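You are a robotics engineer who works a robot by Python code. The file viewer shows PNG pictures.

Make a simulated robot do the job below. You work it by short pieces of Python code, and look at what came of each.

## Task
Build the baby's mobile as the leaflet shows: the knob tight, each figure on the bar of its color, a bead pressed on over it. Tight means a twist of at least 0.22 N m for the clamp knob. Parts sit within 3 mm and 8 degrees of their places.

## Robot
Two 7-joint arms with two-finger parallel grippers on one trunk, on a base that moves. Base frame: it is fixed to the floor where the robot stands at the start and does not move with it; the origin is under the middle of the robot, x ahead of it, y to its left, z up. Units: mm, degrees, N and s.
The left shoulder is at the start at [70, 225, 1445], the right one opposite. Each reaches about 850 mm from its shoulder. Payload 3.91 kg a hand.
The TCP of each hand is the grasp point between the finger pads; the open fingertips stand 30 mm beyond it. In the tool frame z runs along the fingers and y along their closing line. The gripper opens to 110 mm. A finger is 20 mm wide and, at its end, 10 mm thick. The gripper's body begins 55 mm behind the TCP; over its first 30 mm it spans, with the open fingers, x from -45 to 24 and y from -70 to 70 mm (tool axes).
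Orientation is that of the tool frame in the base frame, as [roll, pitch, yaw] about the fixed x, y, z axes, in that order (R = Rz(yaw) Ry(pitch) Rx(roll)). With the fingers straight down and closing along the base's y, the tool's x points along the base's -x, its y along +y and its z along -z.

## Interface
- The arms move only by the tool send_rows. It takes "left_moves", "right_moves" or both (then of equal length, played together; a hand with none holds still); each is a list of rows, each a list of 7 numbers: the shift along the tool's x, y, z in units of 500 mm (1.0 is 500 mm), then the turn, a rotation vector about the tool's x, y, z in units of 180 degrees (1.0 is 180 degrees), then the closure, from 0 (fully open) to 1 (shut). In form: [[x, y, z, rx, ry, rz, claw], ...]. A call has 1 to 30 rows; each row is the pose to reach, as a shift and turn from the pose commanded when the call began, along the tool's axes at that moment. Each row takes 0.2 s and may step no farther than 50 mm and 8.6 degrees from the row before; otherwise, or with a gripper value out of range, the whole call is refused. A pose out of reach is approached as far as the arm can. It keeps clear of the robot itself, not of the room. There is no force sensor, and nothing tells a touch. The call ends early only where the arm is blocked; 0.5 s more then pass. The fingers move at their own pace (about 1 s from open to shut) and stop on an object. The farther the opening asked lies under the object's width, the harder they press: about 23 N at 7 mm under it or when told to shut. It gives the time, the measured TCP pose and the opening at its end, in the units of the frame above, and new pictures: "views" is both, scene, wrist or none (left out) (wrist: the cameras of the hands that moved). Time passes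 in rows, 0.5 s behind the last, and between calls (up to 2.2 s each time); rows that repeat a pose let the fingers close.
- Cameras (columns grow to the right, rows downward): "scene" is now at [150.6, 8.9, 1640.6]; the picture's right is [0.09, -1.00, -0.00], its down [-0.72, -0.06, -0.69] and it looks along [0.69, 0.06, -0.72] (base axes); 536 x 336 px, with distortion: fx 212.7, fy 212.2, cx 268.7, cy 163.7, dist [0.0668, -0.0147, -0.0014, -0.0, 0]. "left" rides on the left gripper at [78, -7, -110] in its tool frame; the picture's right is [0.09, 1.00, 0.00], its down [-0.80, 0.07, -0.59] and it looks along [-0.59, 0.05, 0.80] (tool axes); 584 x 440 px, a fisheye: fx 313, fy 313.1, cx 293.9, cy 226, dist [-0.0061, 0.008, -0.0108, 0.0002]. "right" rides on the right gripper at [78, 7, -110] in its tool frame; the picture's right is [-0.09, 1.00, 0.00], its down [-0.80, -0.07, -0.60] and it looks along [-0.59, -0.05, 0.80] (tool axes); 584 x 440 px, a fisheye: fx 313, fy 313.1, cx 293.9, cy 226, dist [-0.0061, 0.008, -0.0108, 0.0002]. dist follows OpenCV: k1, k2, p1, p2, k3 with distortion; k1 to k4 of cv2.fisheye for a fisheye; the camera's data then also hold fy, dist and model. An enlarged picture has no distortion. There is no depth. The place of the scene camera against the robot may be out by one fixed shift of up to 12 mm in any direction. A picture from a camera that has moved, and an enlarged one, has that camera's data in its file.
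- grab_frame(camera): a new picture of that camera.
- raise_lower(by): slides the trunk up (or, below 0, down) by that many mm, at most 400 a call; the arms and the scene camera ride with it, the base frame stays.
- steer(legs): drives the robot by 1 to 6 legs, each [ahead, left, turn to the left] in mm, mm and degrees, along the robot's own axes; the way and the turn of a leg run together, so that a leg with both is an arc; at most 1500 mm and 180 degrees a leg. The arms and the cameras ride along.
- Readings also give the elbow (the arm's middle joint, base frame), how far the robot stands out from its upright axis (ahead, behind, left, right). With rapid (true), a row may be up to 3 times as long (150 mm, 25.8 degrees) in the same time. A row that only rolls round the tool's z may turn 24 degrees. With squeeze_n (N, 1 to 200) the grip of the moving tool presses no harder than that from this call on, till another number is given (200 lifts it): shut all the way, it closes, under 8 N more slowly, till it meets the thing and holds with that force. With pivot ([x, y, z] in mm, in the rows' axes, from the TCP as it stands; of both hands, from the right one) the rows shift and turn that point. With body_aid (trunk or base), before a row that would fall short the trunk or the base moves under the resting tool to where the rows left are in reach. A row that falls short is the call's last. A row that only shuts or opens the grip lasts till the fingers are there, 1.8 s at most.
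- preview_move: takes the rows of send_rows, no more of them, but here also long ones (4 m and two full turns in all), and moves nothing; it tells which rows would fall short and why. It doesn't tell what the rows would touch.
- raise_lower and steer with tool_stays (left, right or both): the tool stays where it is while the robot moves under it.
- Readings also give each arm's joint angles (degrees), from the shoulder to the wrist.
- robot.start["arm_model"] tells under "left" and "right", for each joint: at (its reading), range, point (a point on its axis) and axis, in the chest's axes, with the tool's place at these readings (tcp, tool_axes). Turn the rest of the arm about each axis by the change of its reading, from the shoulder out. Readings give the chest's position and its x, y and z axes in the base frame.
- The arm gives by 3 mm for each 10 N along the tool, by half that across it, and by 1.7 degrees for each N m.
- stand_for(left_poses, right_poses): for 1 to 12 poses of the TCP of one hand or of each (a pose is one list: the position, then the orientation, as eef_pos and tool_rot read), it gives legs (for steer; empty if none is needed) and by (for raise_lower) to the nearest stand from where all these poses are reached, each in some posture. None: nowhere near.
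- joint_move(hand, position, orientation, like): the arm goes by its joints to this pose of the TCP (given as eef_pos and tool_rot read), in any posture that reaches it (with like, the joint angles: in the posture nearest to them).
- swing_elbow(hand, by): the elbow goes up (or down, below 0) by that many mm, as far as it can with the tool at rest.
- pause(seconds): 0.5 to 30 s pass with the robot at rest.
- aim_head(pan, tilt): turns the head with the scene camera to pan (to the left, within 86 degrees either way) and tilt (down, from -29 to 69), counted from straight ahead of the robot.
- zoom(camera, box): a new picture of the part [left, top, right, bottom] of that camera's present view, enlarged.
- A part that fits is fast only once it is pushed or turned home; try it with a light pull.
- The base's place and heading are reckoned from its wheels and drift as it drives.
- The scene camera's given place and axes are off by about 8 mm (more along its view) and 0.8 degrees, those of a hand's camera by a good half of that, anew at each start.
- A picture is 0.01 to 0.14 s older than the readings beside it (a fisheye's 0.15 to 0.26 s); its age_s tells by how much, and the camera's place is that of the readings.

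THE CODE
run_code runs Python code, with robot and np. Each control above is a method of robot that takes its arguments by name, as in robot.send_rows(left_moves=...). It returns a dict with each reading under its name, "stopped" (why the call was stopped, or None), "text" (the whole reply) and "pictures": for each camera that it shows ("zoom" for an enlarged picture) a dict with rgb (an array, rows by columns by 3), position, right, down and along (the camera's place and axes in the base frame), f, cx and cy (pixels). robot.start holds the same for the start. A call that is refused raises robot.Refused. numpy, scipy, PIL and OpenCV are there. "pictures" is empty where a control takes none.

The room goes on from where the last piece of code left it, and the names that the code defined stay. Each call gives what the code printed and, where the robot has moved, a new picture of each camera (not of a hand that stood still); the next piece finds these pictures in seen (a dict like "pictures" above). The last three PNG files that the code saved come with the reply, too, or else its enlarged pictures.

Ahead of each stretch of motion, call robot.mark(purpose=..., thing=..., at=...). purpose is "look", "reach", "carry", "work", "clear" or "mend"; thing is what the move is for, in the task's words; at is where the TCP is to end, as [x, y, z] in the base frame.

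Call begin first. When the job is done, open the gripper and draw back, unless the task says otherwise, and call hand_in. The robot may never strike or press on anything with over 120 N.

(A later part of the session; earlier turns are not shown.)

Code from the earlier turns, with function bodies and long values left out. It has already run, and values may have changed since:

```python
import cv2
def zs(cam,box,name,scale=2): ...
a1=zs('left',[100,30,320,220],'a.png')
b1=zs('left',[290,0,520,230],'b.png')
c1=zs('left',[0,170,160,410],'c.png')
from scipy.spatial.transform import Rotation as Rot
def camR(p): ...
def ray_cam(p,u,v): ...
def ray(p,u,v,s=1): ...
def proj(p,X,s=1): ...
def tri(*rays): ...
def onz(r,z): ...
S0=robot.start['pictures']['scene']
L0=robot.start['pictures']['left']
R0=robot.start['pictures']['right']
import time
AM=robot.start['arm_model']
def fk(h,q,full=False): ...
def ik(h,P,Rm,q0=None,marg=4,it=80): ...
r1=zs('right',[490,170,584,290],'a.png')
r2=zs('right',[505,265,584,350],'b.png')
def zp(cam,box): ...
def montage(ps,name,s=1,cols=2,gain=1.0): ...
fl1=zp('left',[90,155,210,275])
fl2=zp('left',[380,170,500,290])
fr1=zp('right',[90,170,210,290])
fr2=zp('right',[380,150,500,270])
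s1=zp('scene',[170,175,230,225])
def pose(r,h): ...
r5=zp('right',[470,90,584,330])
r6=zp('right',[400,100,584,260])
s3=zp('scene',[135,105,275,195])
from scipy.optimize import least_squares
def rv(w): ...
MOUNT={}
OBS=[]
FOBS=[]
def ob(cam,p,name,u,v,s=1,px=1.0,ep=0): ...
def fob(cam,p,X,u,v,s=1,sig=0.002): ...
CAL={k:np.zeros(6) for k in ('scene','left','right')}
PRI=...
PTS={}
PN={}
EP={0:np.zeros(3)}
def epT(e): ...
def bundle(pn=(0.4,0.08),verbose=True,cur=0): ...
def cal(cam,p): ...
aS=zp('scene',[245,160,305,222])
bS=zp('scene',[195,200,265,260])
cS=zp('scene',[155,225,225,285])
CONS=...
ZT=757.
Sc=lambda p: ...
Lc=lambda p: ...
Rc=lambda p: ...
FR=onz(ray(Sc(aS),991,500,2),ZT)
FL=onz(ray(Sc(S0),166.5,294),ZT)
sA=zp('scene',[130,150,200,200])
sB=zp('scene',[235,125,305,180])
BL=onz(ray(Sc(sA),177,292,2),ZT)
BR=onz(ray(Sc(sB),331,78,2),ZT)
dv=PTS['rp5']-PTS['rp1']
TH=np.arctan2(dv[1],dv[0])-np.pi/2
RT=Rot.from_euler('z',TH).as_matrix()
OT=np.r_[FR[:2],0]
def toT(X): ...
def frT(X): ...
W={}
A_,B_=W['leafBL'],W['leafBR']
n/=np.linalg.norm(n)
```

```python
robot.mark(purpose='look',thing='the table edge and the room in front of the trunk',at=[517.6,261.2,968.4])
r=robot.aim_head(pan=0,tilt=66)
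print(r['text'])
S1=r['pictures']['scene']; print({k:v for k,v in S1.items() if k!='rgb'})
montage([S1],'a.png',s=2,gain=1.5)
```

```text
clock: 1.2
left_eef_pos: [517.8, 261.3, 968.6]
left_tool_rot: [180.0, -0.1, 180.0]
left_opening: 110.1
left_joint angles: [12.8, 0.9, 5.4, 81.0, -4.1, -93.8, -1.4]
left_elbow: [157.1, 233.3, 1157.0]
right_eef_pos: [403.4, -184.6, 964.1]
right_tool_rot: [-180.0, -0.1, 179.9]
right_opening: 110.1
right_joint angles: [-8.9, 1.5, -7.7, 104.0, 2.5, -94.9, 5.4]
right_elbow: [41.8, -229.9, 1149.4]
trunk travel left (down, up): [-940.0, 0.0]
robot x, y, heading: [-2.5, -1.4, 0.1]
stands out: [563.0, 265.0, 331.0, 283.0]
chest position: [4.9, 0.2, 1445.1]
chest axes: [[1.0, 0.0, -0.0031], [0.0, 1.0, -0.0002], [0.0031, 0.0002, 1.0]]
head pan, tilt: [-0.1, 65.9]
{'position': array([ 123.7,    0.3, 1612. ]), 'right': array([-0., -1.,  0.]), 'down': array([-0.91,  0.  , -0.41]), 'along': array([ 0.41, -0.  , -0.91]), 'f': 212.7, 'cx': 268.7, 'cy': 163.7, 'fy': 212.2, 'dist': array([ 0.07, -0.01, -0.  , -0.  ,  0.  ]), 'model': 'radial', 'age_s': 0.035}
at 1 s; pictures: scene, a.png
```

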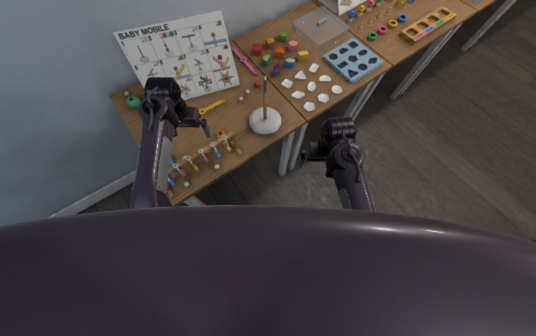

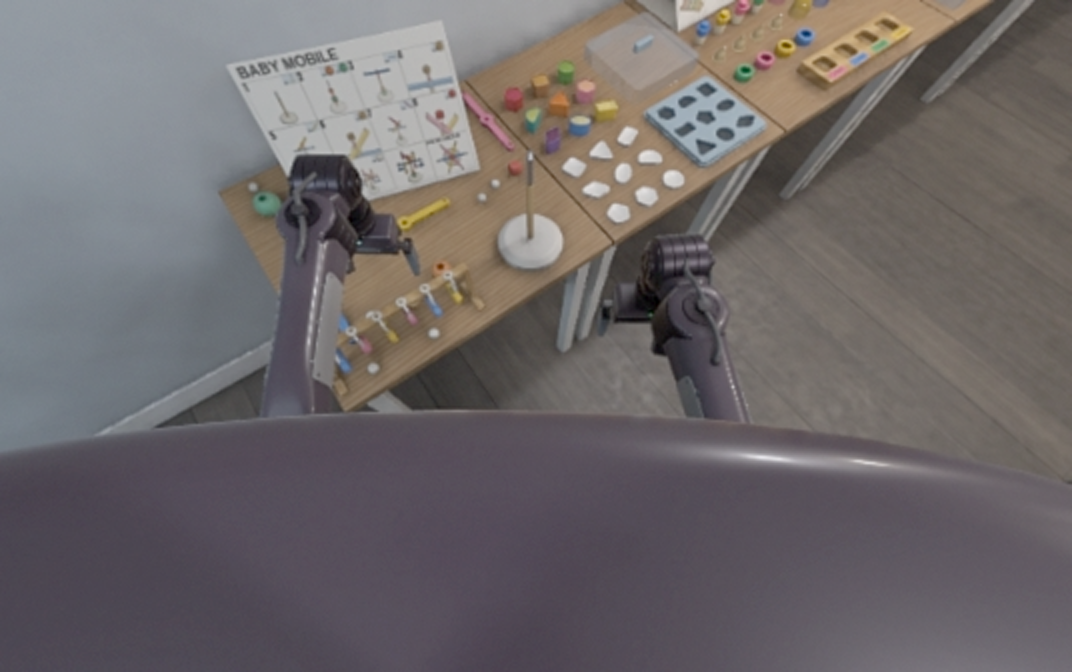

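```python
STATE=dict(r)
def Rz(d): return Rot.from_euler('z',d,degrees=True).as_matrix()
def Rtool(head,tilt=0,flip=False):
    "table frame: head = heading of -x_tool (camera looks that way); tilt>0 leans the fingers toward the heading"
    R=Rz(head)@Rot.from_euler('y',-tilt,degrees=True).as_matrix()@np.diag([-1.,1,-1])
    return R
def sd_box(X,c,hs,R=None):
    q=X-np.array(c,float)
    if R is not None: q=q@R
    q=np.abs(q)-np.array(hs,float); return np.linalg.norm(np.maximum(q,0),axis=1)+np.minimum(q.max(1),0)
def sd_cap(X,A,B,rad):
    A=np.array(A,float);B=np.array(B,float); t=np.clip((X-A)@(B-A)/((B-A)@(B-A)),0,1); return np.linalg.norm(X-A-t[:,None]*(B-A),axis=1)-rad
lb=np.array([420,341,760.]); lt=np.array([543,306,1035.]); ez=(lt-lb)/np.linalg.norm(lt-lb); ey=np.array([113.6,409.4,0]); ey/=np.linalg.norm(ey); ex=np.cross(ey,ez); ex/=np.linalg.norm(ex); ez=np.cross(ex,ey)
ENV={'table':lambda X:sd_box(X,[330,-150,740],[330,837,17]),
 'post':lambda X:sd_cap(X,[106,162,760],[106,162,1033],7),
 'base':lambda X:np.maximum(np.hypot(X[:,0]-106,X[:,1]-162)-75,X[:,2]-786),
 'beam':lambda X:sd_box(X,[67.5,508,884],[11,166,13]),
 'figs':lambda X:sd_box(X,[66,508,835],[31,133,55]),
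 'up1':lambda X:sd_box(X,[67.5,350,820],[8,7,63]),'up2':lambda X:sd_box(X,[67.5,667,820],[8,7,63]),
 'leaf':lambda X,c=(lb+lt)/2,R=np.c_[ex,ey,ez]:sd_box(X,c,[5,214,154],R),
 'wall':lambda X:720-X[:,0],
 'toys':lambda X:sd_box(X,[330,-370,780],[330,320,25])}
def hand_pts(op=110):
    P=[];
    for x in (-39,-10,18):
        for y in np.linspace(-58,58,7):
            for z in (-61,-80,-98): P.append((x,y,z,6))
    for s in (-1,1):
        for x in (-5,5):
            for z in (25,15,5): P.append((x,s*(op/2+5),z,5))
            for z in (-10,-25,-40,-52): P.append((x*.6,s*(op/2+8),z,8))
    P+=[(0,0,-115,42),(0,0,-145,42),(80,0,-114,26),(55,0,-115,20)]
    return np.array(P,float)
def body_pts(h,q,C,Rc_,op=110):
    p,R,pts,axs=fk(h,q,True); H=hand_pts(op)
    X=list(H[:,:3]@R.T+p); rad=list(H[:,3]); lab=['hand']*(len(H)-2)+['cam']*2
    for t in np.linspace(0,1,7): X.append(pts[1]*(1-t)+pts[3]*t); rad.append(50); lab.append('upper')
    for t in np.linspace(0,1,8): X.append(pts[3]*(1-t)+pts[4]*t); rad.append(42); lab.append('fore')
    X+=[pts[4],pts[5]]; rad+=[50,48]; lab+=['j5','j6']
    return np.array(X)@Rc_.T+C,np.array(rad),lab
def clear(h,q,C,Rc_,op=110,skip=(),chest=True):
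    X,rad,lab=body_pts(h,q,C,Rc_,op); out=[]
    for n,f in ENV.items():
        if n in skip: continue
        d=f(X)-rad; k=d.argmin(); out.append((round(d[k]),n,lab[k]))
    if chest:
        Y=(X-C)@Rc_; d=sd_box(Y,[20,0,-90],[90,100,110])-50-rad; d[[l=='upper' for l in lab]]=999; k=d.argmin(); out.append((round(d[k]),'chest',lab[k]))
    return sorted(out)[:3]
def test(h,P,R,stand,zs,q0=None,op=60,skip=('table',)):
    C=np.array([stand[0],stand[1],zs]); Rc_=Rz(stand[2]); best=None
    for j7 in (0,120,-120):
        q=np.array(q0 if q0 is not None else [20,15,0,85,0,-70,0],float); q[6]=j7 if q0 is None else q[6]
        q,e=ik(h,(np.array(P)-C)@Rc_,Rc_.T@R,q)
        if best is None or e<best[1]: best=(q,e)
        if e<1: break
    q,e=best
    return np.round(q),round(e,1),clear(h,q,C,Rc_,op,skip)
A=(-215,400,-20)
def tcp_for(X,R,off): return np.array(X,float)-R@np.array(off,float)
tests={'green':([536,606,779],Rtool(-22,45),[0,0,18]),'green top':([106,162,1075],Rtool(-55,45),[0,0,18]),'green low':([106,162,807],Rtool(-55,45),[0,0,18]),
'orange':([156,371,775],Rtool(-110,45),[0,0,18]),'or top':([106,162,1070],Rtool(-75,45),[0,0,18]),'or low':([106,162,846],Rtool(-75,45),[0,0,18]),
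'blue':([237,605,760],Rtool(0),[35,0,30]),'blue top':([106,162,1050],Rtool(-90),[35,0,30]),'blue top2':([106,162,1050],Rtool(90),[35,0,30]),'blue low':([106,162,960],Rtool(-90),[35,0,30]),
'sp2':([447,608,760],Rtool(-10),[0,0,30]),'sp1':([126,462,765],Rtool(180,18),[0,0,22]),'sp top':([106,162,1050],Rtool(-45),[0,0,30]),'sp1 top':([106,162,1050],Rtool(-130,18),[0,0,22]),
'yel':([320,373,760],Rtool(-90),[35,0,30]),'yel2':([320,373,760],Rtool(90),[35,0,30]),'yel top':([106,162,1050],Rtool(-30),[35,0,30]),'yel top2':([106,162,1050],Rtool(150),[35,0,30]),
'beadF':([613,613,765],Rtool(-10,40),[0,0,22])}
for zs_ in (1320,):
  for n,(X,R,off) in tests.items(): print(zs_,n,*test('left',tcp_for(X,R,off),R,A,zs_))
```

```text
1320 green [ 23.  15.  29.  43. -27. -28. -12.] 0.0 [(29, 'leaf', 'hand'), (108, 'figs', 'fore'), (109, 'beam', 'fore')]
1320 green top [ 19.  12. -61. 127.  -3. -86.  35.] 0.0 [(19, 'chest', 'fore'), (36, 'post', 'hand'), (97, 'beam', 'upper')]
1320 green low [-11.   3. -50.  92.  18. -36.  -5.] 0.0 [(8, 'base', 'hand'), (15, 'post', 'hand'), (34, 'chest', 'fore')]
1320 orange [ -2.  16.  -3.  78. -80. -27. -15.] 0.1 [(8, 'figs', 'hand'), (29, 'beam', 'hand'), (43, 'up1', 'hand')]
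1320 or top [-12. -15. -32. 126. -29. -83.  -2.] 0.0 [(-61, 'chest', 'fore'), (33, 'post', 'hand'), (180, 'figs', 'fore')]
1320 or low [-17.  -5. -29. 100. -15. -46. -18.] 0.2 [(9, 'beam', 'cam'), (10, 'up1', 'cam'), (15, 'post', 'hand')]
1320 blue [ -5.  -2.  23.  92.  -2. -87.  -1.] 0.0 [(60, 'beam', 'fore'), (64, 'figs', 'fore'), (66, 'chest', 'fore')]
1320 blue top [  20.  -19.  -47.   95.    5. -111.  -24.] 49.5 [(-5, 'chest', 'fore'), (41, 'post', 'hand'), (130, 'beam', 'upper')]
1320 blue top2 [   5.  -13.  -39.  114.  -14. -111.  162.] 64.1 [(-22, 'chest', 'fore'), (22, 'post', 'hand'), (123, 'figs', 'upper')]
1320 blue low [  19.  -19.  -47.   85.    5. -111.  -25.] 4.3 [(-7, 'chest', 'fore'), (10, 'post', 'hand'), (129, 'figs', 'upper')]
1320 sp2 [ 30.  13.  18.  45.  -9. -77.  -4.] 0.1 [(28, 'leaf', 'hand'), (132, 'beam', 'upper'), (138, 'figs', 'upper')]
1320 sp1 [  -6.  -19.   26.   91.  -71. -107. -114.] 0.1 [(1, 'chest', 'fore'), (12, 'figs', 'hand'), (33, 'beam', 'hand')]
1320 sp top [  17.  -11.  -49.  105.   13. -111.   14.] 58.2 [(2, 'chest', 'fore'), (21, 'post', 'hand'), (112, 'figs', 'upper')]
1320 sp1 top [   7.  -19.  -38.  108.   14. -111.  -81.] 35.8 [(-27, 'chest', 'fore'), (17, 'post', 'hand'), (134, 'figs', 'upper')]
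1320 yel [ 21.   0. -12.  62. -32. -81. -27.] 0.0 [(50, 'leaf', 'hand'), (73, 'chest', 'fore'), (97, 'beam', 'fore')]
1320 yel2 [ 17. -10.  -2.  65.  56. -79.  60.] 0.0 [(28, 'chest', 'fore'), (69, 'leaf', 'hand'), (89, 'beam', 'fore')]
1320 yel top [  20.  -19.  -41.   96.   -1. -111.   35.] 50.4 [(-4, 'chest', 'fore'), (39, 'post', 'hand'), (129, 'beam', 'upper')]
1320 yel top2 [  12.   -7.  -52.  113.   11. -111. -146.] 63.7 [(-10, 'chest', 'fore'), (24, 'post', 'hand'), (106, 'figs', 'upper')]
1320 beadF [  57.   25. -134.   12.   -0.   11.  137.] 20.6 [(23, 'leaf', 'hand'), (107, 'wall', 'hand'), (207, 'chest', 'fore')]
at 1 s; pictures: none, as the robot has not moved
```

```python
_K={}
for h in ('left','right'):
    m=AM[h]; ax=np.array(m['axis'],float); ax/=np.linalg.norm(ax,axis=1)[:,None]
    Ks=np.array([[[0,-a[2],a[1]],[a[2],0,-a[0]],[-a[1],a[0],0]] for a in ax]); T=np.array(m['tool_axes']).T; U,S,Vt=np.linalg.svd(T)
    _K[h]=(ax,np.array(m['point'],float),Ks,Ks@Ks,np.array(m['at']),U@Vt,np.array(m['tcp'],float),np.array(m['range'],float))
def fk(h,q,full=False):
    ax,pt,K,K2,at,T,tcp,_=_K[h]; th=np.radians(np.array(q)-at)
    Ri=np.eye(3)+np.sin(th)[:,None,None]*K+(1-np.cos(th))[:,None,None]*K2
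    R=np.eye(3); t=np.zeros(3); pts=np.zeros((7,3)); axs=np.zeros((7,3))
    for i in range(7):
        pts[i]=R@pt[i]+t; axs[i]=R@ax[i]; R=R@Ri[i]; t=pts[i]-R@pt[i]
    return (R@tcp+t,R@T,pts,axs) if full else (R@tcp+t,R@T)
def rotlog(R):
    v=np.array([R[2,1]-R[1,2],R[0,2]-R[2,0],R[1,0]-R[0,1]])/2; s=np.linalg.norm(v); c=(np.trace(R)-1)/2
    if s<1e-3 and c<0: return Rot.from_matrix(R).as_rotvec()
    return v*(np.arctan2(s,c)/s) if s>1e-9 else v
def swivel(h,pts):
    n=pts[5]-pts[1]; n=n/np.linalg.norm(n); out=np.array([0,1. if h=='left' else -1,0])
    ref=np.array([-0.6,0,-0.8]); d=ref-n*(ref@n); d/=np.linalg.norm(d); o=np.cross(n,d)*(1 if h=='left' else -1)
    e=pts[3]-pts[1]; return np.degrees(np.arctan2(e@o,e@d))
def iks(h,P,Rm,sw,q0=None,it=40):
    rg=_K[h][7]
    q=np.array([10,25,-10,85,0,-70,0.] if q0 is None else q0,float)
    for k in range(it):
        p,R,pts,axs=fk(h,q,True)
        if k==0 and q0 is None:
            z=rotlog(R.T@Rm); q[6]+=np.degrees(z[2])*np.sign(axs[6]@R[:,2]); continue
        s0=swivel(h,pts)
        e=np.r_[P-p,200*rotlog(Rm@R.T),100*np.radians(sw-s0)]
        if np.linalg.norm(e)<0.1: break
        js=np.zeros(7)
        for j in range(5):
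            pp=pts.copy()
            for i in (3,5):
                if i>j: pp[i]=pts[i]+1e-3*np.cross(axs[j],pts[i]-pts[j])
            js[j]=100*np.radians(swivel(h,pp)-s0)/1e-3
        J=np.vstack([np.cross(axs,p-pts).T,200*axs.T,js])
        dq=np.degrees(np.linalg.solve(J.T@J+30*np.eye(7),J.T@e)); dq*=min(1,25/np.abs(dq).max()); q=q+dq; q[3]=max(q[3],5)
    if q0 is None: q[6]=(q[6]+180)%360-180
    marg=np.min(np.minimum(q-rg[:,0],rg[:,1]-q))
    return q,np.linalg.norm(e),marg
def test(h,P,R,stand,zs,op=60,skip=('table',),sws=range(-15,121,15)):
    C=np.array([stand[0],stand[1],zs]); Rc_=Rz(stand[2]); out=[]
    for sw in sws:
        q,e,m=iks(h,(np.array(P)-C)@Rc_,Rc_.T@R,sw)
        if e<1 and m>2:
            cl=clear(h,q,C,Rc_,op,skip); out.append((sw,q,m,cl))
    return out
def show(n,out):
    if not out: print(n,'NONE'); return
    ok=[o[0] for o in out if o[3][0][0]>3]
    b=max(out,key=lambda o:min(o[2],25)+min(o[3][0][0],40)+min(o[3][1][0],40)*.5-abs(o[0])*.03)
    print(n,'reach',[o[0] for o in out],'free',ok,'| best',b[0],np.round(b[1]),b[3][:2])
print(swivel('left',fk('left',[10,40,-10,85,0,-70,0.],True)[2]),swivel('right',fk('right',[10,40,-10,85,0,-70,0.],True)[2]), fk('right',[10,40,-10,85,0,-70,0.])[0],fk('left',[10,40,-10,85,0,-70,0.])[0])
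t0=time.time()
for zs_ in (1320,1445):
  for n,(X,R,off) in tests.items(): show(f'{zs_} {n}',test('left',tcp_for(X,R,off),R,A,zs_))
print(time.time()-t0)
```

```text
34.22562542718255 34.214452551883845 [ 559.3  -512.37 -375.73] [ 559.32  511.82 -375.47]
1320 green reach [-15, 0, 15, 30, 45, 60, 75, 90, 105, 120] free [-15, 0, 15, 30, 45, 60, 75, 90, 105, 120] | best 0 [ 22.  18.  21.  43. -28. -24.  -3.] [(29, 'leaf', 'hand'), (112, 'beam', 'fore')]
1320 green top reach [45, 120] free [45, 120] | best 45 [ 15.   4. -47. 124. -52. -87.  69.] [(22, 'chest', 'fore'), (36, 'post', 'hand')]
1320 green low reach [-15, 0, 15, 30, 45, 60, 75, 90, 105, 120] free [0, 15, 30, 45, 60, 75, 90, 105, 120] | best 30 [ -6.   7. -55.  92.  19. -38.   3.] [(8, 'base', 'hand'), (15, 'post', 'hand')]
1320 orange reach [30, 45, 60, 75, 90, 105, 120] free [30, 45, 60, 75, 90, 105, 120] | best 60 [  8.  39. -37.  84. -58.  -3.   1.] [(8, 'figs', 'hand'), (29, 'beam', 'hand')]
1320 or top reach [75, 90, 105, 120] free [75, 90, 105, 120] | best 105 [ 72.  26. -83. 124. -56. -40. 113.] [(33, 'post', 'hand'), (91, 'chest', 'j6')]
1320 or low reach [-15, 0, 15, 30, 45, 60, 75, 90, 105, 120] free [0, 15, 30, 45, 60, 75, 90, 105, 120] | best 30 [ -6.  10. -43. 100. -15. -43.   5.] [(9, 'beam', 'cam'), (10, 'up1', 'cam')]
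1320 blue reach [-15, 0, 15, 30, 45, 60, 75, 90, 105, 120] free [-15, 0, 15, 30, 45, 60, 75, 90, 105, 120] | best 90 [ 38.  61. -72.  86. -58. -20. 125.] [(70, 'figs', 'cam'), (88, 'beam', 'cam')]
1320 blue top NONE
1320 blue top2 NONE
1320 blue low reach [30] free [] | best 30 [  21.  -19.  -49.   85.   10. -112.  -29.] [(-3, 'chest', 'fore'), (12, 'post', 'hand')]
1320 sp2 reach [-15, 0, 15, 30, 45, 60, 75, 90, 105, 120] free [-15, 0, 15, 30, 45, 60, 75, 90, 105, 120] | best 0 [ 31.  17.  15.  42. -24. -75.  11.] [(28, 'leaf', 'hand'), (140, 'beam', 'upper')]
1320 sp1 reach [-15, 90, 105, 120] free [-15, 90, 105, 120] | best 120 [  69.   39. -120.   95.  -53.   -2.  -16.] [(12, 'figs', 'hand'), (33, 'beam', 'hand')]
1320 sp top NONE
1320 sp1 top reach [120] free [120] | best 120 [ 88.   9. -87.  95. -76.   5.  66.] [(25, 'post', 'hand'), (159, 'chest', 'hand')]
1320 yel reach [-15, 0, 15, 30, 45, 60, 75, 90, 105, 120] free [-15, 0, 15, 30, 45, 60, 75, 90, 105, 120] | best 30 [ 27.   5. -17.  56. -53. -75.  -5.] [(50, 'leaf', 'hand'), (97, 'chest', 'fore')]
1320 yel2 reach [-15, 0, 15, 45, 60, 75, 90, 105, 120] free [-15, 0, 15, 45, 60, 75, 90, 105, 120] | best 120 [  70.   27. -111.   66.  -55.   -5. -119.] [(69, 'leaf', 'hand'), (159, 'figs', 'hand')]
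1320 yel top NONE
1320 yel top2 NONE
1320 beadF NONE
1445 green NONE
1445 green top reach [0, 15, 30, 45, 60, 75, 90, 105, 120] free [60, 75, 90, 105, 120] | best 75 [ 34.  24. -84. 115.   1. -67.  57.] [(36, 'post', 'hand'), (50, 'chest', 'j5')]
1445 green low reach [0, 15, 30, 45, 60, 75, 90, 105, 120] free [0, 15, 30, 45, 60, 75, 90, 105, 120] | best 45 [  6.   4. -67.  61.  18. -20.  23.] [(8, 'base', 'hand'), (15, 'post', 'hand')]
1445 orange reach [-15, 0, 15, 30, 45, 60, 75, 90, 105, 120] free [-15, 0, 15, 30, 45, 60, 75, 90, 105, 120] | best 60 [ 15.  21. -38.  44. -56.   2. -25.] [(8, 'figs', 'hand'), (29, 'beam', 'hand')]
1445 or top reach [0, 15, 30, 45, 60, 75, 90, 105, 120] free [30, 45, 60, 75, 90, 105, 120] | best 45 [  7.  18. -49. 114. -29. -54.  32.] [(33, 'post', 'hand'), (48, 'chest', 'fore')]
1445 or low reach [-15, 0, 15, 30, 45, 60, 75, 90, 105, 120] free [0, 15, 30, 45, 60, 75, 90, 105, 120] | best 30 [ -2.   5. -43.  73. -10. -23.  -3.] [(9, 'beam', 'cam'), (10, 'up1', 'cam')]
1445 blue reach [-15, 0, 15, 30, 45, 60, 75, 90, 105, 120] free [-15, 0, 15, 30, 45, 60, 75, 90, 105, 120] | best 0 [ -0.   8.  16.  63. -18. -64.  21.] [(70, 'figs', 'cam'), (88, 'beam', 'cam')]
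1445 blue top reach [30] free [] | best 30 [  19.  -17.  -50.   81.   15. -107.  -32.] [(-3, 'chest', 'fore'), (39, 'post', 'hand')]
1445 blue top2 reach [30] free [30] | best 30 [  13.   -7.  -50.   97.   15. -112.  146.] [(11, 'chest', 'fore'), (39, 'post', 'hand')]
1445 blue low reach [30, 105, 120] free [105, 120] | best 120 [ 64. -16. -96.  53. -76. -20.  88.] [(12, 'post', 'hand'), (118, 'chest', 'fore')]
1445 sp2 NONE
1445 sp1 reach [0, 15, 30, 45, 60, 75, 90, 105, 120] free [0, 15, 30, 45, 60, 75, 90, 105, 120] | best 15 [  -2.    6.   -3.   64.  -49.  -73. -111.] [(12, 'figs', 'hand'), (33, 'beam', 'hand')]
1445 sp top reach [30] free [30] | best 30 [  16.  -12.  -50.   90.   14. -110.   12.] [(6, 'chest', 'fore'), (30, 'post', 'hand')]
1445 sp1 top reach [15, 105, 120] free [105, 120] | best 120 [ 78.   7. -99.  87. -64.  -2.  58.] [(25, 'post', 'hand'), (173, 'chest', 'hand')]
1445 yel reach [-15, 0, 15, 30, 45, 60, 75, 90, 105, 120] free [-15, 0, 15, 30, 45, 60, 75, 90, 105, 120] | best 0 [ 38.  -8.  -8.  11.   2. -50. -60.] [(50, 'leaf', 'hand'), (84, 'chest', 'fore')]
1445 yel2 reach [-15, 0, 15, 30, 45, 60, 120] free [-15, 0, 15, 30, 45, 60, 120] | best 15 [ 23.   2. -11.  37. -12. -59. 129.] [(69, 'leaf', 'hand'), (83, 'chest', 'fore')]
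1445 yel top reach [30] free [30] | best 30 [  21.  -15.  -49.   82.   23. -108.   18.] [(9, 'chest', 'fore'), (39, 'post', 'hand')]
1445 yel top2 reach [30] free [] | best 30 [  11.   -9.  -52.   97.    9. -111. -146.] [(0, 'chest', 'fore'), (39, 'post', 'hand')]
1445 beadF NONE
4.340320587158203
at 1 s; pictures: none, as the robot has not moved
```

```python
def row(P0,R0,P,R,claw):
    return [float(x) for x in np.r_[R0.T@(np.array(P)-P0)/500,rotlog(R0.T@R)/np.pi,claw]]
P0,R0_=pose(STATE,'left')
for tgt in ([383,-114,1085],[420,50,1085],[420,120,1085],[200,0,1000],[150,50,1100],[130,100,900],[230,0,1150]):
    pr=robot.preview_move(left_moves=[row(P0,R0_,tgt,R0_,0)])
    print(tgt,pr['text'],[k for k in pr if k not in('text','pictures','stopped')])
```

```text
[383, -114, 1085] left hand would fall short: row 1 (row 1: the arm would meet the robot's body; short by 103.0 mm and 0.0 degrees; the last pose is in reach with the trunk moved by -150.0 mm; with body_aid the robot looks for a place from which the rows are in reach) ['left hand would fall short']
[420, 50, 1085] left hand would fall short: row 1 (row 1: the arm would meet the robot's body; short by 158.0 mm and 0.0 degrees; another posture of the arm reaches the last pose; with body_aid the robot looks for a place from which the rows are in reach) ['left hand would fall short']
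[420, 120, 1085] left hand would fall short: row 1 (row 1: the arm would meet the robot's body; short by 145.0 mm and 0.0 degrees; another posture of the arm reaches the last pose; with body_aid the robot looks for a place from which the rows are in reach) ['left hand would fall short']
[200, 0, 1000] every row is in reach ['every row is in reach']
[150, 50, 1100] left hand would fall short: row 1 (row 1: the arm would meet the robot's body; short by 370.0 mm and 0.0 degrees; the last pose is in reach with the trunk moved by -550.0 mm; with body_aid the robot looks for a place from which the rows are in reach) ['left hand would fall short']
[130, 100, 900] every row is in reach ['every row is in reach']
[230, 0, 1150] left hand would fall short: row 1 (row 1: the arm would meet the robot's body; short by 363.0 mm and 0.0 degrees; the last pose is in reach with the trunk moved by -450.0 mm; with body_aid the robot looks for a place from which the rows are in reach) ['left hand would fall short']
at 1 s; pictures: scene
```

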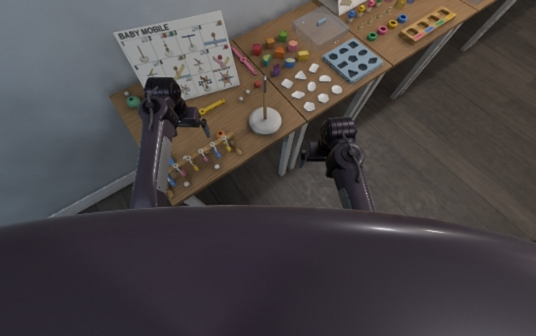

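```python
def iks2(h,P,Rm,sw):
    best=None
    for q0 in ([10,25,-10,85,0,-70,0.],[70,40,-90,90,-50,-20,0.],[110,20,-130,90,-30,20,0.]) if sw>60 else ([10,25,-10,85,0,-70,0.],):
        q0=np.array(q0,float)
        p,R,pts,axs=fk(h,q0,True); x=R.T@Rm[:,0]; q0[6]+=np.degrees(np.arctan2(x[1],x[0]))*np.sign(axs[6]@R[:,2])
        q,e,m=iks(h,P,Rm,sw,q0); q[6]=(q[6]+180)%360-180; rg=_K[h][7]; m=np.min(np.minimum(q-rg[:,0],rg[:,1]-q))
        if best is None or (e<1 and m>best[2]) or (best[1]>=1 and e<best[1]): best=(q,e,m)
        if e<1 and m>0: break
    return best
def test(h,P,R,stand,zs,op=60,skip=('table',),sws=range(0,166,15)):
    C=np.array([stand[0],stand[1],zs]); Rc_=Rz(stand[2]); out=[]
    for sw in sws:
        q,e,m=iks2(h,(np.array(P)-C)@Rc_,Rc_.T@R,sw)
        if e<1 and m>2:
            cl=clear(h,q,C,Rc_,op,skip); out.append((sw,q,m,cl))
    return out
for stand,zs_ in ((A,1320),((-290,440,-55),1445),((-290,440,-55),1340)):
  print(stand,zs_)
  for n,(X,R,off) in tests.items():
    o=test('left',tcp_for(X,R,off),R,stand,zs_); print('  ',n,[(x[0],int(x[1][1])) for x in o])
```

```text
(-215, 400, -20) 1320
   green [(0, 18), (15, 24), (30, 30), (45, 36), (60, 41), (75, 45), (90, 47), (105, 46), (120, 43)]
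   green top [(45, 3), (120, 10), (135, 8)]
   green low [(0, -9), (15, 0), (30, 7), (45, 13), (60, 17), (75, 19), (90, 18), (105, 14), (120, 8), (135, 1), (150, -7)]
   orange [(30, 19), (45, 29), (60, 38), (75, 46), (90, 50), (105, 50), (120, 44)]
   or top [(75, 18), (90, 23), (105, 25), (120, 24), (135, 20), (150, 14), (165, 5)]
   or low [(0, -9), (15, 0), (30, 10), (45, 18), (60, 23), (75, 26), (90, 26), (105, 23), (120, 17), (135, 9)]
   blue [(0, 8), (15, 19), (30, 28), (45, 38), (60, 48), (75, 56), (90, 61), (105, 61), (120, 55)]
   blue top [(150, -13), (165, -15)]
   blue top2 [(150, -1), (165, -4)]
   blue low [(30, -18), (135, -14), (150, -16), (165, -19)]
   sp2 [(0, 16), (15, 21), (30, 24), (45, 27), (60, 28), (75, 28), (90, 28), (105, 27), (120, 26), (135, 29)]
   sp1 [(15, 9), (90, 42), (105, 42), (120, 38), (135, 31)]
   sp top [(150, -7), (165, -10)]
   sp1 top [(120, 8), (135, 8), (150, 5), (165, 0)]
   yel [(0, -7), (15, 0), (30, 4), (45, 8), (60, 11), (75, 14), (90, 15), (105, 15), (120, 14), (135, 12), (150, 7)]
   yel2 [(0, -2), (15, 5), (45, 17), (60, 22), (75, 26), (90, 28), (105, 28), (120, 26), (135, 22)]
   yel top [(150, -9)]
   yel top2 [(150, -5), (165, -8)]
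   beadF []
(-290, 440, -55) 1445
   green []
   green top [(0, -1), (15, 11), (30, 25), (45, 38), (60, 50), (75, 59), (90, 62), (105, 57), (120, 48), (135, 36)]
   green low [(0, -2), (15, 7), (30, 15), (45, 23), (60, 29), (75, 32), (90, 33), (105, 31), (120, 26)]
   orange [(0, 13), (15, 18), (30, 24), (45, 31), (60, 39), (75, 47), (90, 53), (105, 54), (120, 50)]
   or top [(0, 0), (15, 13), (30, 27), (45, 40), (60, 53), (75, 65), (90, 70), (105, 65)]
   or low [(0, 0), (15, 10), (30, 20), (45, 30), (60, 38), (75, 43), (90, 44), (105, 42), (120, 36)]
   blue [(0, 17), (15, 24), (30, 31), (45, 38), (60, 46), (75, 53), (90, 61), (105, 66), (120, 68), (135, 64)]
   blue top [(0, -8), (15, 4), (120, 31), (135, 26), (150, 18)]
   blue top2 [(105, 45), (120, 42), (135, 34)]
   blue low [(0, -8), (15, 2), (90, 29), (105, 30), (120, 28), (135, 22), (150, 15)]
   sp2 []
   sp1 [(0, 8), (15, 17), (30, 25), (45, 33), (60, 41), (75, 49), (90, 55), (105, 58), (120, 56), (135, 50)]
   sp top [(105, 39), (120, 37), (135, 30)]
   sp1 top [(75, 48), (90, 53), (105, 53), (120, 48)]
   yel [(0, 16), (15, 21), (30, 25), (45, 28), (60, 30), (75, 32), (90, 33), (105, 34), (120, 35), (135, 35)]
   yel2 [(0, 18), (15, 24), (30, 29), (60, 39), (75, 42), (90, 45), (105, 47), (120, 47), (135, 44)]
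   yel top [(0, -4), (105, 38)]
   yel top2 [(105, 40), (120, 37), (135, 31), (150, 21)]
   beadF []
(-290, 440, -55) 1340
   green [(0, 38), (15, 41), (30, 44), (45, 49), (60, 54), (75, 59), (90, 62), (105, 63), (120, 62), (135, 59)]
   green top [(30, 23), (105, 55), (120, 49)]
   green low [(0, -1), (15, 10), (30, 21), (45, 31), (60, 39), (75, 45), (90, 46), (105, 43), (120, 37)]
   orange [(15, 18), (30, 27), (45, 38), (60, 48), (75, 60), (90, 70), (105, 75), (120, 70)]
   or top [(30, 25), (45, 39), (60, 53), (75, 66), (90, 74), (105, 70)]
   or low [(0, 0), (15, 12), (30, 24), (45, 37), (60, 47), (75, 55), (90, 58), (105, 54), (120, 46)]
   blue [(0, 16), (15, 24), (30, 32), (45, 41), (60, 50), (75, 60), (90, 71), (105, 82)]
   blue top [(120, 34), (135, 29), (150, 21)]
   blue top2 [(120, 44), (135, 37)]
   blue low [(120, 32), (135, 27), (150, 19)]
   sp2 [(0, 40), (15, 44), (30, 47), (45, 49), (60, 50), (75, 51), (90, 52), (105, 52), (135, 64)]
   sp1 [(60, 50), (75, 61), (90, 71), (105, 75), (120, 69)]
   sp top [(120, 39)]
   sp1 top [(90, 56), (105, 56), (120, 50)]
   yel [(0, 16), (15, 24), (30, 32), (45, 39), (60, 46), (75, 51), (90, 55), (105, 56), (120, 53)]
   yel2 [(0, 18), (30, 35), (45, 43), (60, 52), (75, 59), (90, 65), (105, 66), (120, 62)]
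   yel top []
   yel top2 [(120, 40), (135, 34), (150, 25)]
   beadF []
at 1 s; pictures: none, as the robot has not moved
```

```python
def Rt(head,tilt=0,flip=False):
    R=Rz(head)@Rot.from_euler('y',-tilt,degrees=True).as_matrix()@np.diag([-1.,1,-1])
    return R@Rz(180) if flip else R
def hd(h): return np.array([np.cos(np.radians(h)),np.sin(np.radians(h)),0])
PO=np.array([106,162,0.]); Z=np.array([0,0,1.])
tests={'green':([536,606,779],Rt(-22,45),18),'green top':(PO+1075*Z,Rt(-55,45),18),'green low':(PO+807*Z,Rt(-55,45),18),
'orange':([156,371,775],Rt(-120,45),18),'or top':(PO+1070*Z,Rt(-60,45),18),'or low':(PO+846*Z,Rt(-60,45),18),
'blue':([202,605,762],Rt(0,22,1),30),'blue top':(PO-35*hd(-90)+1050*Z,Rt(-90,22,1),30),'blue low':(PO-35*hd(-90)+960*Z,Rt(-90,22,1),30),
'sp2':([447,608,765],Rt(-25,30,1),25),'sp top':(PO+1055*Z,Rt(-60,30,1),25),'sp1':([126,462,765],Rt(-145,25,1),25),
'yel':([320,408,762],Rt(-90,25,1),30),'yel top':(PO-35*hd(-30)+1050*Z,Rt(-30,25,1),30),
'beadF':([613,613,765],Rt(-10,45),22)}
for stand in ((-230,410,-30),(-250,430,-40),(-260,450,-50)):
  print(stand,'leg',np.hypot(stand[0]-36,stand[1]-624))
  for n,(X,R,off) in tests.items():
    zs_={'green':1330,'sp2':1330,'beadF':1200}.get(n,1445)
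    o=test('left',tcp_for(X,R,[0,0,off]),R,stand,zs_,sws=range(15,136,15),op=50); print('  ',n,[(x[0],int(x[1][1]),int(x[2]),x[3][0][0]) for x in o])
```

```text
(-230, 410, -30) leg 341.397129454833
   green [(15, 29, 42, 31), (30, 36, 43, 31), (45, 42, 44, 31), (60, 48, 45, 31), (75, 53, 46, 31), (90, 55, 46, 31), (105, 55, 39, 31), (120, 52, 16, 31)]
   green top [(15, 1, 24, -32), (30, 11, 26, -12), (45, 20, 26, 9), (60, 27, 25, 33), (75, 32, 25, 33), (90, 32, 25, 33), (105, 28, 26, 33), (120, 22, 26, 33), (135, 14, 20, 33)]
   green low [(15, -2, 20, 8), (30, 3, 26, 8), (45, 9, 32, 8), (60, 12, 35, 8), (75, 13, 36, 8), (90, 13, 36, 8), (105, 10, 26, 8), (120, 6, 14, 8), (135, 0, 3, 8)]
   orange [(15, 9, 14, 17), (30, 13, 14, 17), (45, 18, 16, 17), (60, 23, 20, 17), (75, 29, 30, 17), (90, 34, 45, 17), (105, 36, 48, 17), (120, 34, 23, 17)]
   or top [(15, 2, 25, -23), (30, 13, 25, -2), (45, 22, 25, 23), (60, 30, 25, 29), (75, 34, 25, 29), (90, 34, 25, 29), (105, 31, 25, 29), (120, 25, 26, 29), (135, 16, 20, 29)]
   or low [(15, 0, 23, 15), (30, 8, 31, 15), (45, 14, 37, 15), (60, 18, 41, 15), (75, 20, 43, 15), (90, 19, 42, 15), (105, 16, 27, 15), (120, 11, 15, 15), (135, 4, 3, 15)]
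   blue [(15, 12, 27, 9), (30, 23, 33, 9), (45, 34, 35, 9), (60, 44, 40, 9), (75, 53, 50, 9), (90, 59, 58, 9), (105, 60, 45, 9), (120, 55, 19, 9)]
   blue top [(15, -2, 18, -3), (75, 26, 2, 38), (90, 30, 12, 38), (105, 31, 22, 38), (120, 28, 30, 38), (135, 22, 23, 38)]
   blue low [(30, 8, 21, 32), (45, 16, 19, 32), (60, 23, 21, 32), (75, 28, 25, 32), (90, 30, 31, 32), (105, 29, 38, 32), (120, 25, 31, 32), (135, 18, 17, 32)]
   sp2 [(15, 27, 15, 41), (30, 36, 28, 41), (45, 44, 40, 41), (60, 53, 53, 41), (75, 61, 60, 41), (90, 66, 67, 41), (105, 66, 40, 41), (120, 61, 9, 41)]
   sp top [(15, -5, 17, -24), (45, 13, 31, 24), (60, 17, 15, 24), (75, 21, 13, 24), (90, 23, 16, 24), (105, 22, 21, 24), (120, 19, 27, 24), (135, 13, 29, 24)]
   sp1 [(15, 11, 16, 6), (30, 19, 16, 6), (45, 27, 18, 6), (60, 34, 22, 6), (75, 40, 21, 6), (90, 44, 11, 6), (135, 36, 5, 6)]
   yel [(15, 14, 31, 75), (30, 18, 20, 75), (45, 23, 9, 75), (90, 34, 16, 75), (105, 36, 33, 75), (120, 34, 27, 75), (135, 30, 6, 75)]
   yel top [(30, -5, 3, 6), (45, 8, 16, 31), (60, 15, 17, 33), (75, 11, 9, 30), (135, 0, 3, 38)]
   beadF [(15, 35, 51, 28), (30, 42, 50, 28), (45, 49, 51, 28), (60, 55, 51, 28), (75, 60, 52, 28), (90, 62, 53, 28), (105, 60, 30, 28), (120, 55, 5, 28)]
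(-250, 430, -40) leg 345.5893516878088
   green [(15, 33, 43, 31), (30, 40, 44, 31), (45, 46, 45, 31), (60, 53, 46, 31), (75, 59, 47, 31), (90, 62, 47, 31), (105, 63, 45, 31), (120, 60, 18, 31)]
   green top [(15, 4, 24, -18), (30, 15, 24, 5), (45, 25, 24, 31), (60, 34, 23, 33), (75, 40, 23, 33), (90, 41, 23, 33), (105, 37, 24, 33), (120, 30, 24, 33), (135, 21, 14, 33)]
   green low [(15, 0, 23, 8), (30, 7, 30, 8), (45, 13, 36, 8), (60, 17, 40, 8), (75, 19, 42, 8), (90, 19, 42, 8), (105, 17, 28, 8), (120, 12, 15, 8), (135, 6, 3, 8)]
   orange [(15, 13, 13, 17), (30, 18, 14, 17), (45, 23, 17, 17), (60, 30, 25, 17), (75, 36, 37, 17), (90, 42, 52, 17), (105, 43, 47, 17), (120, 40, 22, 17)]
   or top [(15, 5, 23, -6), (30, 17, 23, 19), (45, 28, 23, 29), (60, 37, 23, 29), (75, 42, 23, 29), (90, 43, 23, 29), (105, 40, 23, 29), (120, 33, 23, 29), (135, 24, 15, 29)]
   or low [(15, 2, 25, 15), (30, 11, 34, 15), (45, 18, 41, 15), (60, 23, 46, 15), (75, 26, 49, 15), (90, 26, 44, 15), (105, 23, 28, 15), (120, 18, 15, 15), (135, 11, 3, 15)]
   blue [(15, 11, 29, 9), (30, 22, 27, 9), (45, 33, 28, 9), (60, 44, 32, 9), (75, 54, 40, 9), (90, 61, 56, 9), (105, 64, 52, 9), (120, 60, 22, 9)]
   blue top [(15, 2, 6, 23), (75, 37, 6, 38), (90, 41, 16, 38), (105, 42, 27, 38), (120, 38, 27, 38), (135, 30, 14, 38)]
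   blue low [(15, 3, 12, 32), (30, 13, 19, 32), (45, 23, 19, 32), (60, 31, 23, 32), (75, 37, 28, 32), (90, 40, 34, 32), (105, 39, 39, 32), (120, 34, 26, 32), (135, 25, 11, 32)]
   sp2 [(15, 29, 19, 41), (30, 38, 32, 41), (45, 46, 44, 41), (60, 56, 51, 41), (75, 64, 57, 41), (90, 72, 68, 41), (105, 74, 48, 41), (120, 70, 7, 41)]
   sp top [(15, 0, 22, -6), (30, 13, 19, 24), (45, 18, 21, 24), (60, 24, 13, 24), (75, 30, 13, 24), (90, 33, 17, 24), (105, 32, 23, 24), (120, 28, 29, 24), (135, 22, 23, 24)]
   sp1 [(15, 14, 15, 6), (30, 22, 16, 6), (45, 30, 19, 6), (60, 38, 25, 6), (75, 45, 18, 6), (90, 50, 6, 6), (120, 49, 2, 6), (135, 42, 2, 6)]
   yel [(15, 19, 26, 75), (30, 24, 14, 75), (45, 29, 3, 75), (75, 39, 7, 75), (90, 43, 23, 75), (105, 45, 40, 75), (120, 43, 26, 75), (135, 38, 3, 75)]
   yel top [(30, 1, 11, 32), (45, 15, 17, 38), (60, 21, 16, 38), (135, 8, 5, 38)]
   beadF [(15, 40, 52, 28), (30, 48, 52, 28), (45, 55, 52, 28), (60, 62, 53, 28), (75, 68, 54, 28), (90, 72, 54, 28), (105, 70, 27, 28)]
(-260, 450, -50) leg 343.35404468274436
   green [(15, 35, 45, 31), (30, 41, 46, 31), (45, 48, 48, 31), (60, 55, 48, 31), (75, 62, 49, 31), (90, 67, 49, 31), (105, 70, 48, 31), (120, 68, 26, 31)]
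   green top [(15, 7, 21, -2), (30, 19, 21, 21), (45, 31, 21, 33), (60, 41, 20, 33), (75, 48, 20, 33), (90, 50, 20, 33), (105, 46, 21, 33), (120, 38, 21, 33), (135, 28, 6, 33)]
   green low [(15, 3, 26, 8), (30, 11, 34, 8), (45, 17, 40, 8), (60, 22, 45, 8), (75, 25, 48, 8), (90, 25, 44, 8), (105, 23, 29, 8), (120, 19, 15, 8), (135, 12, 3, 8)]
   orange [(15, 16, 12, 17), (30, 22, 15, 17), (45, 28, 21, 17), (60, 35, 30, 17), (75, 43, 45, 17), (90, 48, 56, 17), (105, 50, 49, 17), (120, 46, 22, 17)]
   or top [(15, 9, 21, 10), (30, 21, 20, 29), (45, 33, 20, 29), (60, 43, 20, 29), (75, 51, 20, 29), (90, 52, 20, 29), (105, 49, 20, 29), (120, 41, 20, 29), (135, 30, 9, 29)]
   or low [(15, 5, 28, 15), (30, 15, 38, 15), (45, 23, 46, 15), (60, 28, 51, 15), (75, 32, 55, 15), (90, 32, 45, 15), (105, 30, 28, 15), (120, 24, 14, 15)]
   blue [(15, 9, 24, 9), (30, 20, 21, 9), (45, 31, 21, 9), (60, 42, 23, 9), (75, 53, 29, 9), (90, 61, 43, 9), (105, 66, 57, 9), (120, 64, 28, 9), (135, 57, 2, 9)]
   blue top [(75, 47, 10, 38), (90, 53, 20, 38), (105, 53, 24, 38), (120, 47, 21, 38), (135, 37, 4, 38)]
   blue low [(15, 7, 21, 32), (30, 19, 19, 32), (45, 29, 21, 32), (60, 39, 25, 32), (75, 47, 31, 32), (90, 50, 36, 32), (105, 49, 35, 32), (120, 42, 19, 32), (135, 33, 3, 32)]
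   sp2 [(15, 29, 23, 41), (30, 36, 35, 41), (45, 45, 37, 41), (60, 54, 33, 41), (75, 64, 32, 41), (90, 73, 38, 41), (105, 80, 66, 41), (120, 78, 12, 41)]
   sp top [(15, 5, 23, 14), (30, 17, 25, 24), (45, 24, 15, 24), (60, 32, 11, 24), (75, 39, 13, 24), (90, 43, 18, 24), (105, 42, 24, 24), (120, 37, 26, 24), (135, 29, 16, 24)]
   sp1 [(15, 16, 15, 6), (30, 24, 17, 6), (45, 33, 22, 6), (60, 41, 24, 6), (75, 49, 14, 6), (90, 56, 2, 6), (120, 56, 7, 6)]
   yel [(15, 23, 20, 75), (30, 28, 8, 75), (75, 47, 14, 75), (90, 51, 30, 75), (105, 53, 47, 75), (120, 51, 26, 75), (135, 45, 3, 75)]
   yel top [(30, 9, 13, 38), (45, 23, 17, 38), (60, 28, 15, 38), (135, 16, 7, 38)]
   beadF [(15, 43, 54, 28), (30, 50, 54, 28), (45, 57, 55, 28), (60, 65, 53, 28), (75, 73, 56, 28), (90, 80, 57, 28), (105, 81, 28, 28)]
at 1 s; pictures: none, as the robot has not moved
```

```python
def leg_to(Pb,head):
    x,y,h=STATE['robot x, y, heading']; d=Rz(h).T@(np.array([Pb[0]-x,Pb[1]-y,0])); t=np.radians(head-h)
    if abs(t)>1e-3: d=Rz(-np.degrees(t)/2)@d*(t/2)/np.sin(t/2)
    return [float(d[0]),float(d[1]),float(head-h)]
A=(-250,430,-42)
lg=leg_to(frT([A[0],A[1],0]),np.degrees(TH)+A[2]); print(lg)
robot.mark(purpose='reach',thing='green ball',at=[float(x) for x in frT([524,611,792])])
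r=robot.aim_head(pan=0,tilt=48)
r=robot.steer(legs=[lg]); STATE=dict(r); print(r['text'])
print(toT(r['robot x, y, heading'][:2]+[0]) if isinstance(r['robot x, y, heading'],list) else r['robot x, y, heading'])
```

```text
[255.81622468753875, 22.7913144738289, -5.973279969337062]
clock: 5.2
left_eef_pos: [790.1, 204.4, 970.2]
left_tool_rot: [-180.0, -0.1, 173.4]
left_opening: 110.1
left_joint angles: [12.8, 1.0, 5.4, 81.1, -4.1, -93.8, -1.4]
left_elbow: [425.5, 217.5, 1156.1]
right_eef_pos: [623.4, -223.7, 963.6]
right_tool_rot: [180.0, -0.1, 173.3]
right_opening: 110.1
right_joint angles: [-9.0, 1.4, -7.7, 104.0, 2.5, -94.8, 5.3]
right_elbow: [259.9, -225.5, 1144.9]
trunk travel left (down, up): [-940.0, 0.0]
robot x, y, heading: [243.4, 2.5, -6.9]
stands out: [564.0, 265.0, 331.0, 283.0]
chest position: [249.5, 5.6, 1445.2]
chest axes: [[0.9931, -0.1176, -0.0036], [0.1176, 0.9931, -0.0002], [0.0036, -0.0002, 1.0]]
head pan, tilt: [-0.1, 48.1]
[-262.1   431.44    0.  ]
at 5 s; pictures: scene, right, left
```

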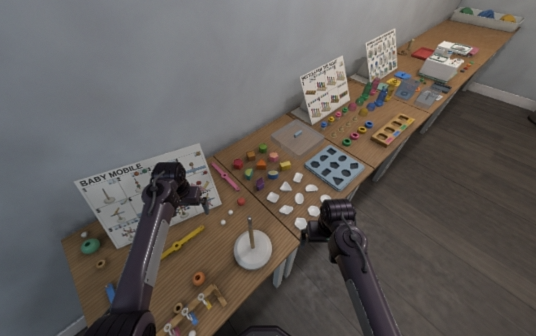

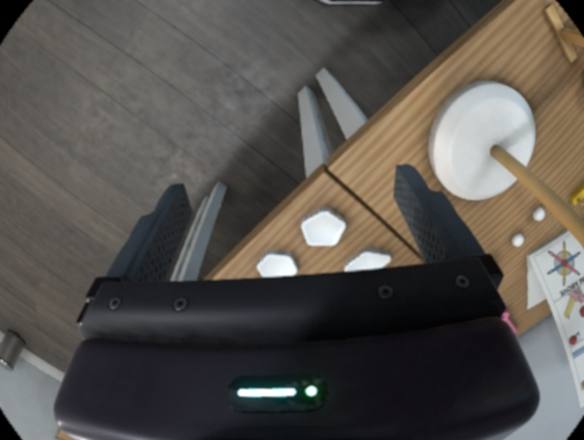

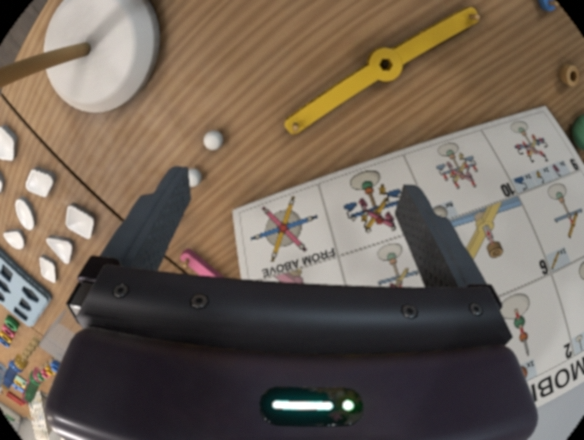

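```python
_ray_cam0=ray_cam; _proj0=proj
def ray_cam(p,u,v):
    d=_ray_cam0(p,u,v); return p['Rv']@d if 'Rv' in p else d
def proj(p,X,s=1):
    if 'Rv' in p:
        q=dict(p); q['right'],q['down'],q['along']=(camR(p)@p['Rv']).T; return _proj0(q,X,s)
    return _proj0(p,X,s)
RAW={}
def raw(cam):
    RAW[cam]=robot.grab_frame(camera=cam)['pictures'][cam]; return RAW[cam]
def look(cam,X,half,n=380,up=(0,0,1),fresh=False):
    "enlarged picture centred on base-frame point X, half = half width in mm, re-projected to look straight at X"
    if fresh or cam not in RAW: raw(cam)
    p=RAW[cam]; pc=cal(cam,p); X=np.array(X,float); Rc_=camR(pc)
    w=X-pc['position']; D=np.linalg.norm(w); w/=D; up=np.array(up,float)
    if abs(w@up)>0.97: up=-Rc_[:,1]
    rt=np.cross(w,up); rt/=np.linalg.norm(rt); dn=np.cross(w,rt)
    cs=np.array([X+half*(i*rt+j*dn) for i in (-1,0,1) for j in (-1,0,1)]); uv=proj(pc,cs)
    H,Wd=p['rgb'].shape[:2]; lo=uv.min(0)-1; hi=uv.max(0)+1
    c=(lo+hi)/2; hw=np.maximum((hi-lo)/2,8); lo=c-hw; hi=c+hw
    box=[max(0,min(lo[0],Wd-24)),max(0,min(lo[1],H-24)),min(Wd,max(hi[0],24)),min(H,max(hi[1],24))]
    z=zp(cam,box)
    Rv=Rc_.T@np.c_[rt,dn,w]; f=n/2/half*D; c0=(n-1)/2
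    Kv=np.array([[f,0,c0],[0,f,c0],[0,0,1]]); Kz=np.array([[z['f'],0,z['cx']],[0,z['f'],z['cy']],[0,0,1]])
    Hm=Kz@camR(z).T@camR(p)@Rv@np.linalg.inv(Kv)
    src=z['rgb']; sc=z['f']/f
    if sc>1.5: src=cv2.GaussianBlur(src,(0,0),0.4*sc)
    im=cv2.warpPerspective(src,Hm,(n,n),flags=cv2.INTER_CUBIC|cv2.WARP_INVERSE_MAP)
    return dict(rgb=im,position=p['position'],right=p['right'],down=p['down'],along=p['along'],f=f,cx=c0,cy=c0,Rv=Rv,cam=cam,mm=2*half/n)
def draw(p,pts=(),lines=(),gain=1.3,label=None,grid=0):
    im=np.ascontiguousarray(np.clip(255*(p['rgb']/255.)**(1/gain),0,255).astype(np.uint8)); pc=cal(p['cam'],p)
    for L in lines:
        uv=np.atleast_2d(proj(pc,L))
        for q in uv:
            if np.all(np.abs(q)<5000): cv2.circle(im,(int(q[0]*16),int(q[1]*16)),12,(0,255,0),-1,cv2.LINE_AA,4)
    for X in pts:
        u,v=np.round(proj(pc,X)).astype(int)
        for d_ in ((1,0),(-1,0),(0,1),(0,-1)): cv2.line(im,(int(u+4*d_[0]),int(v+4*d_[1])),(int(u+10*d_[0]),int(v+10*d_[1])),(255,0,0),1)
    if label: cv2.putText(im,label,(4,14),cv2.FONT_HERSHEY_SIMPLEX,0.45,(255,255,0),1,cv2.LINE_AA)
    return im
RAW.clear()
for c_ in ('scene','left','right'): raw(c_)
G={k:np.array(v) for k,v in {**W,**PTS}.items()}
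lst=[('scene','beadD'),('left','beadD'),('right','beadD'),('scene','beadE'),('left','beadE'),('right','beadE'),('scene','yhole'),('left','yhole'),('scene','posttop0')]
V1=[look(c_,G[n],20) for c_,n in lst]
montage([draw(p,[G[n]],label=c_+' '+n) for p,(c_,n) in zip(V1,lst)],'a.png',cols=3)
lst2=[('scene','ypeg1'),('left','ypeg1'),('scene','ypeg2'),('left','ypeg2'),('scene','rp1'),('scene','rp2'),('scene','orangetop'),('scene','rackc'),('scene','sp2')]
V2=[look(c_,G[n],20) for c_,n in lst2]
montage([draw(p,[G[n]],label=c_+' '+n) for p,(c_,n) in zip(V2,lst2)],'b.png',cols=3)
```

```text
at 5 s; pictures: a.png, b.png
```

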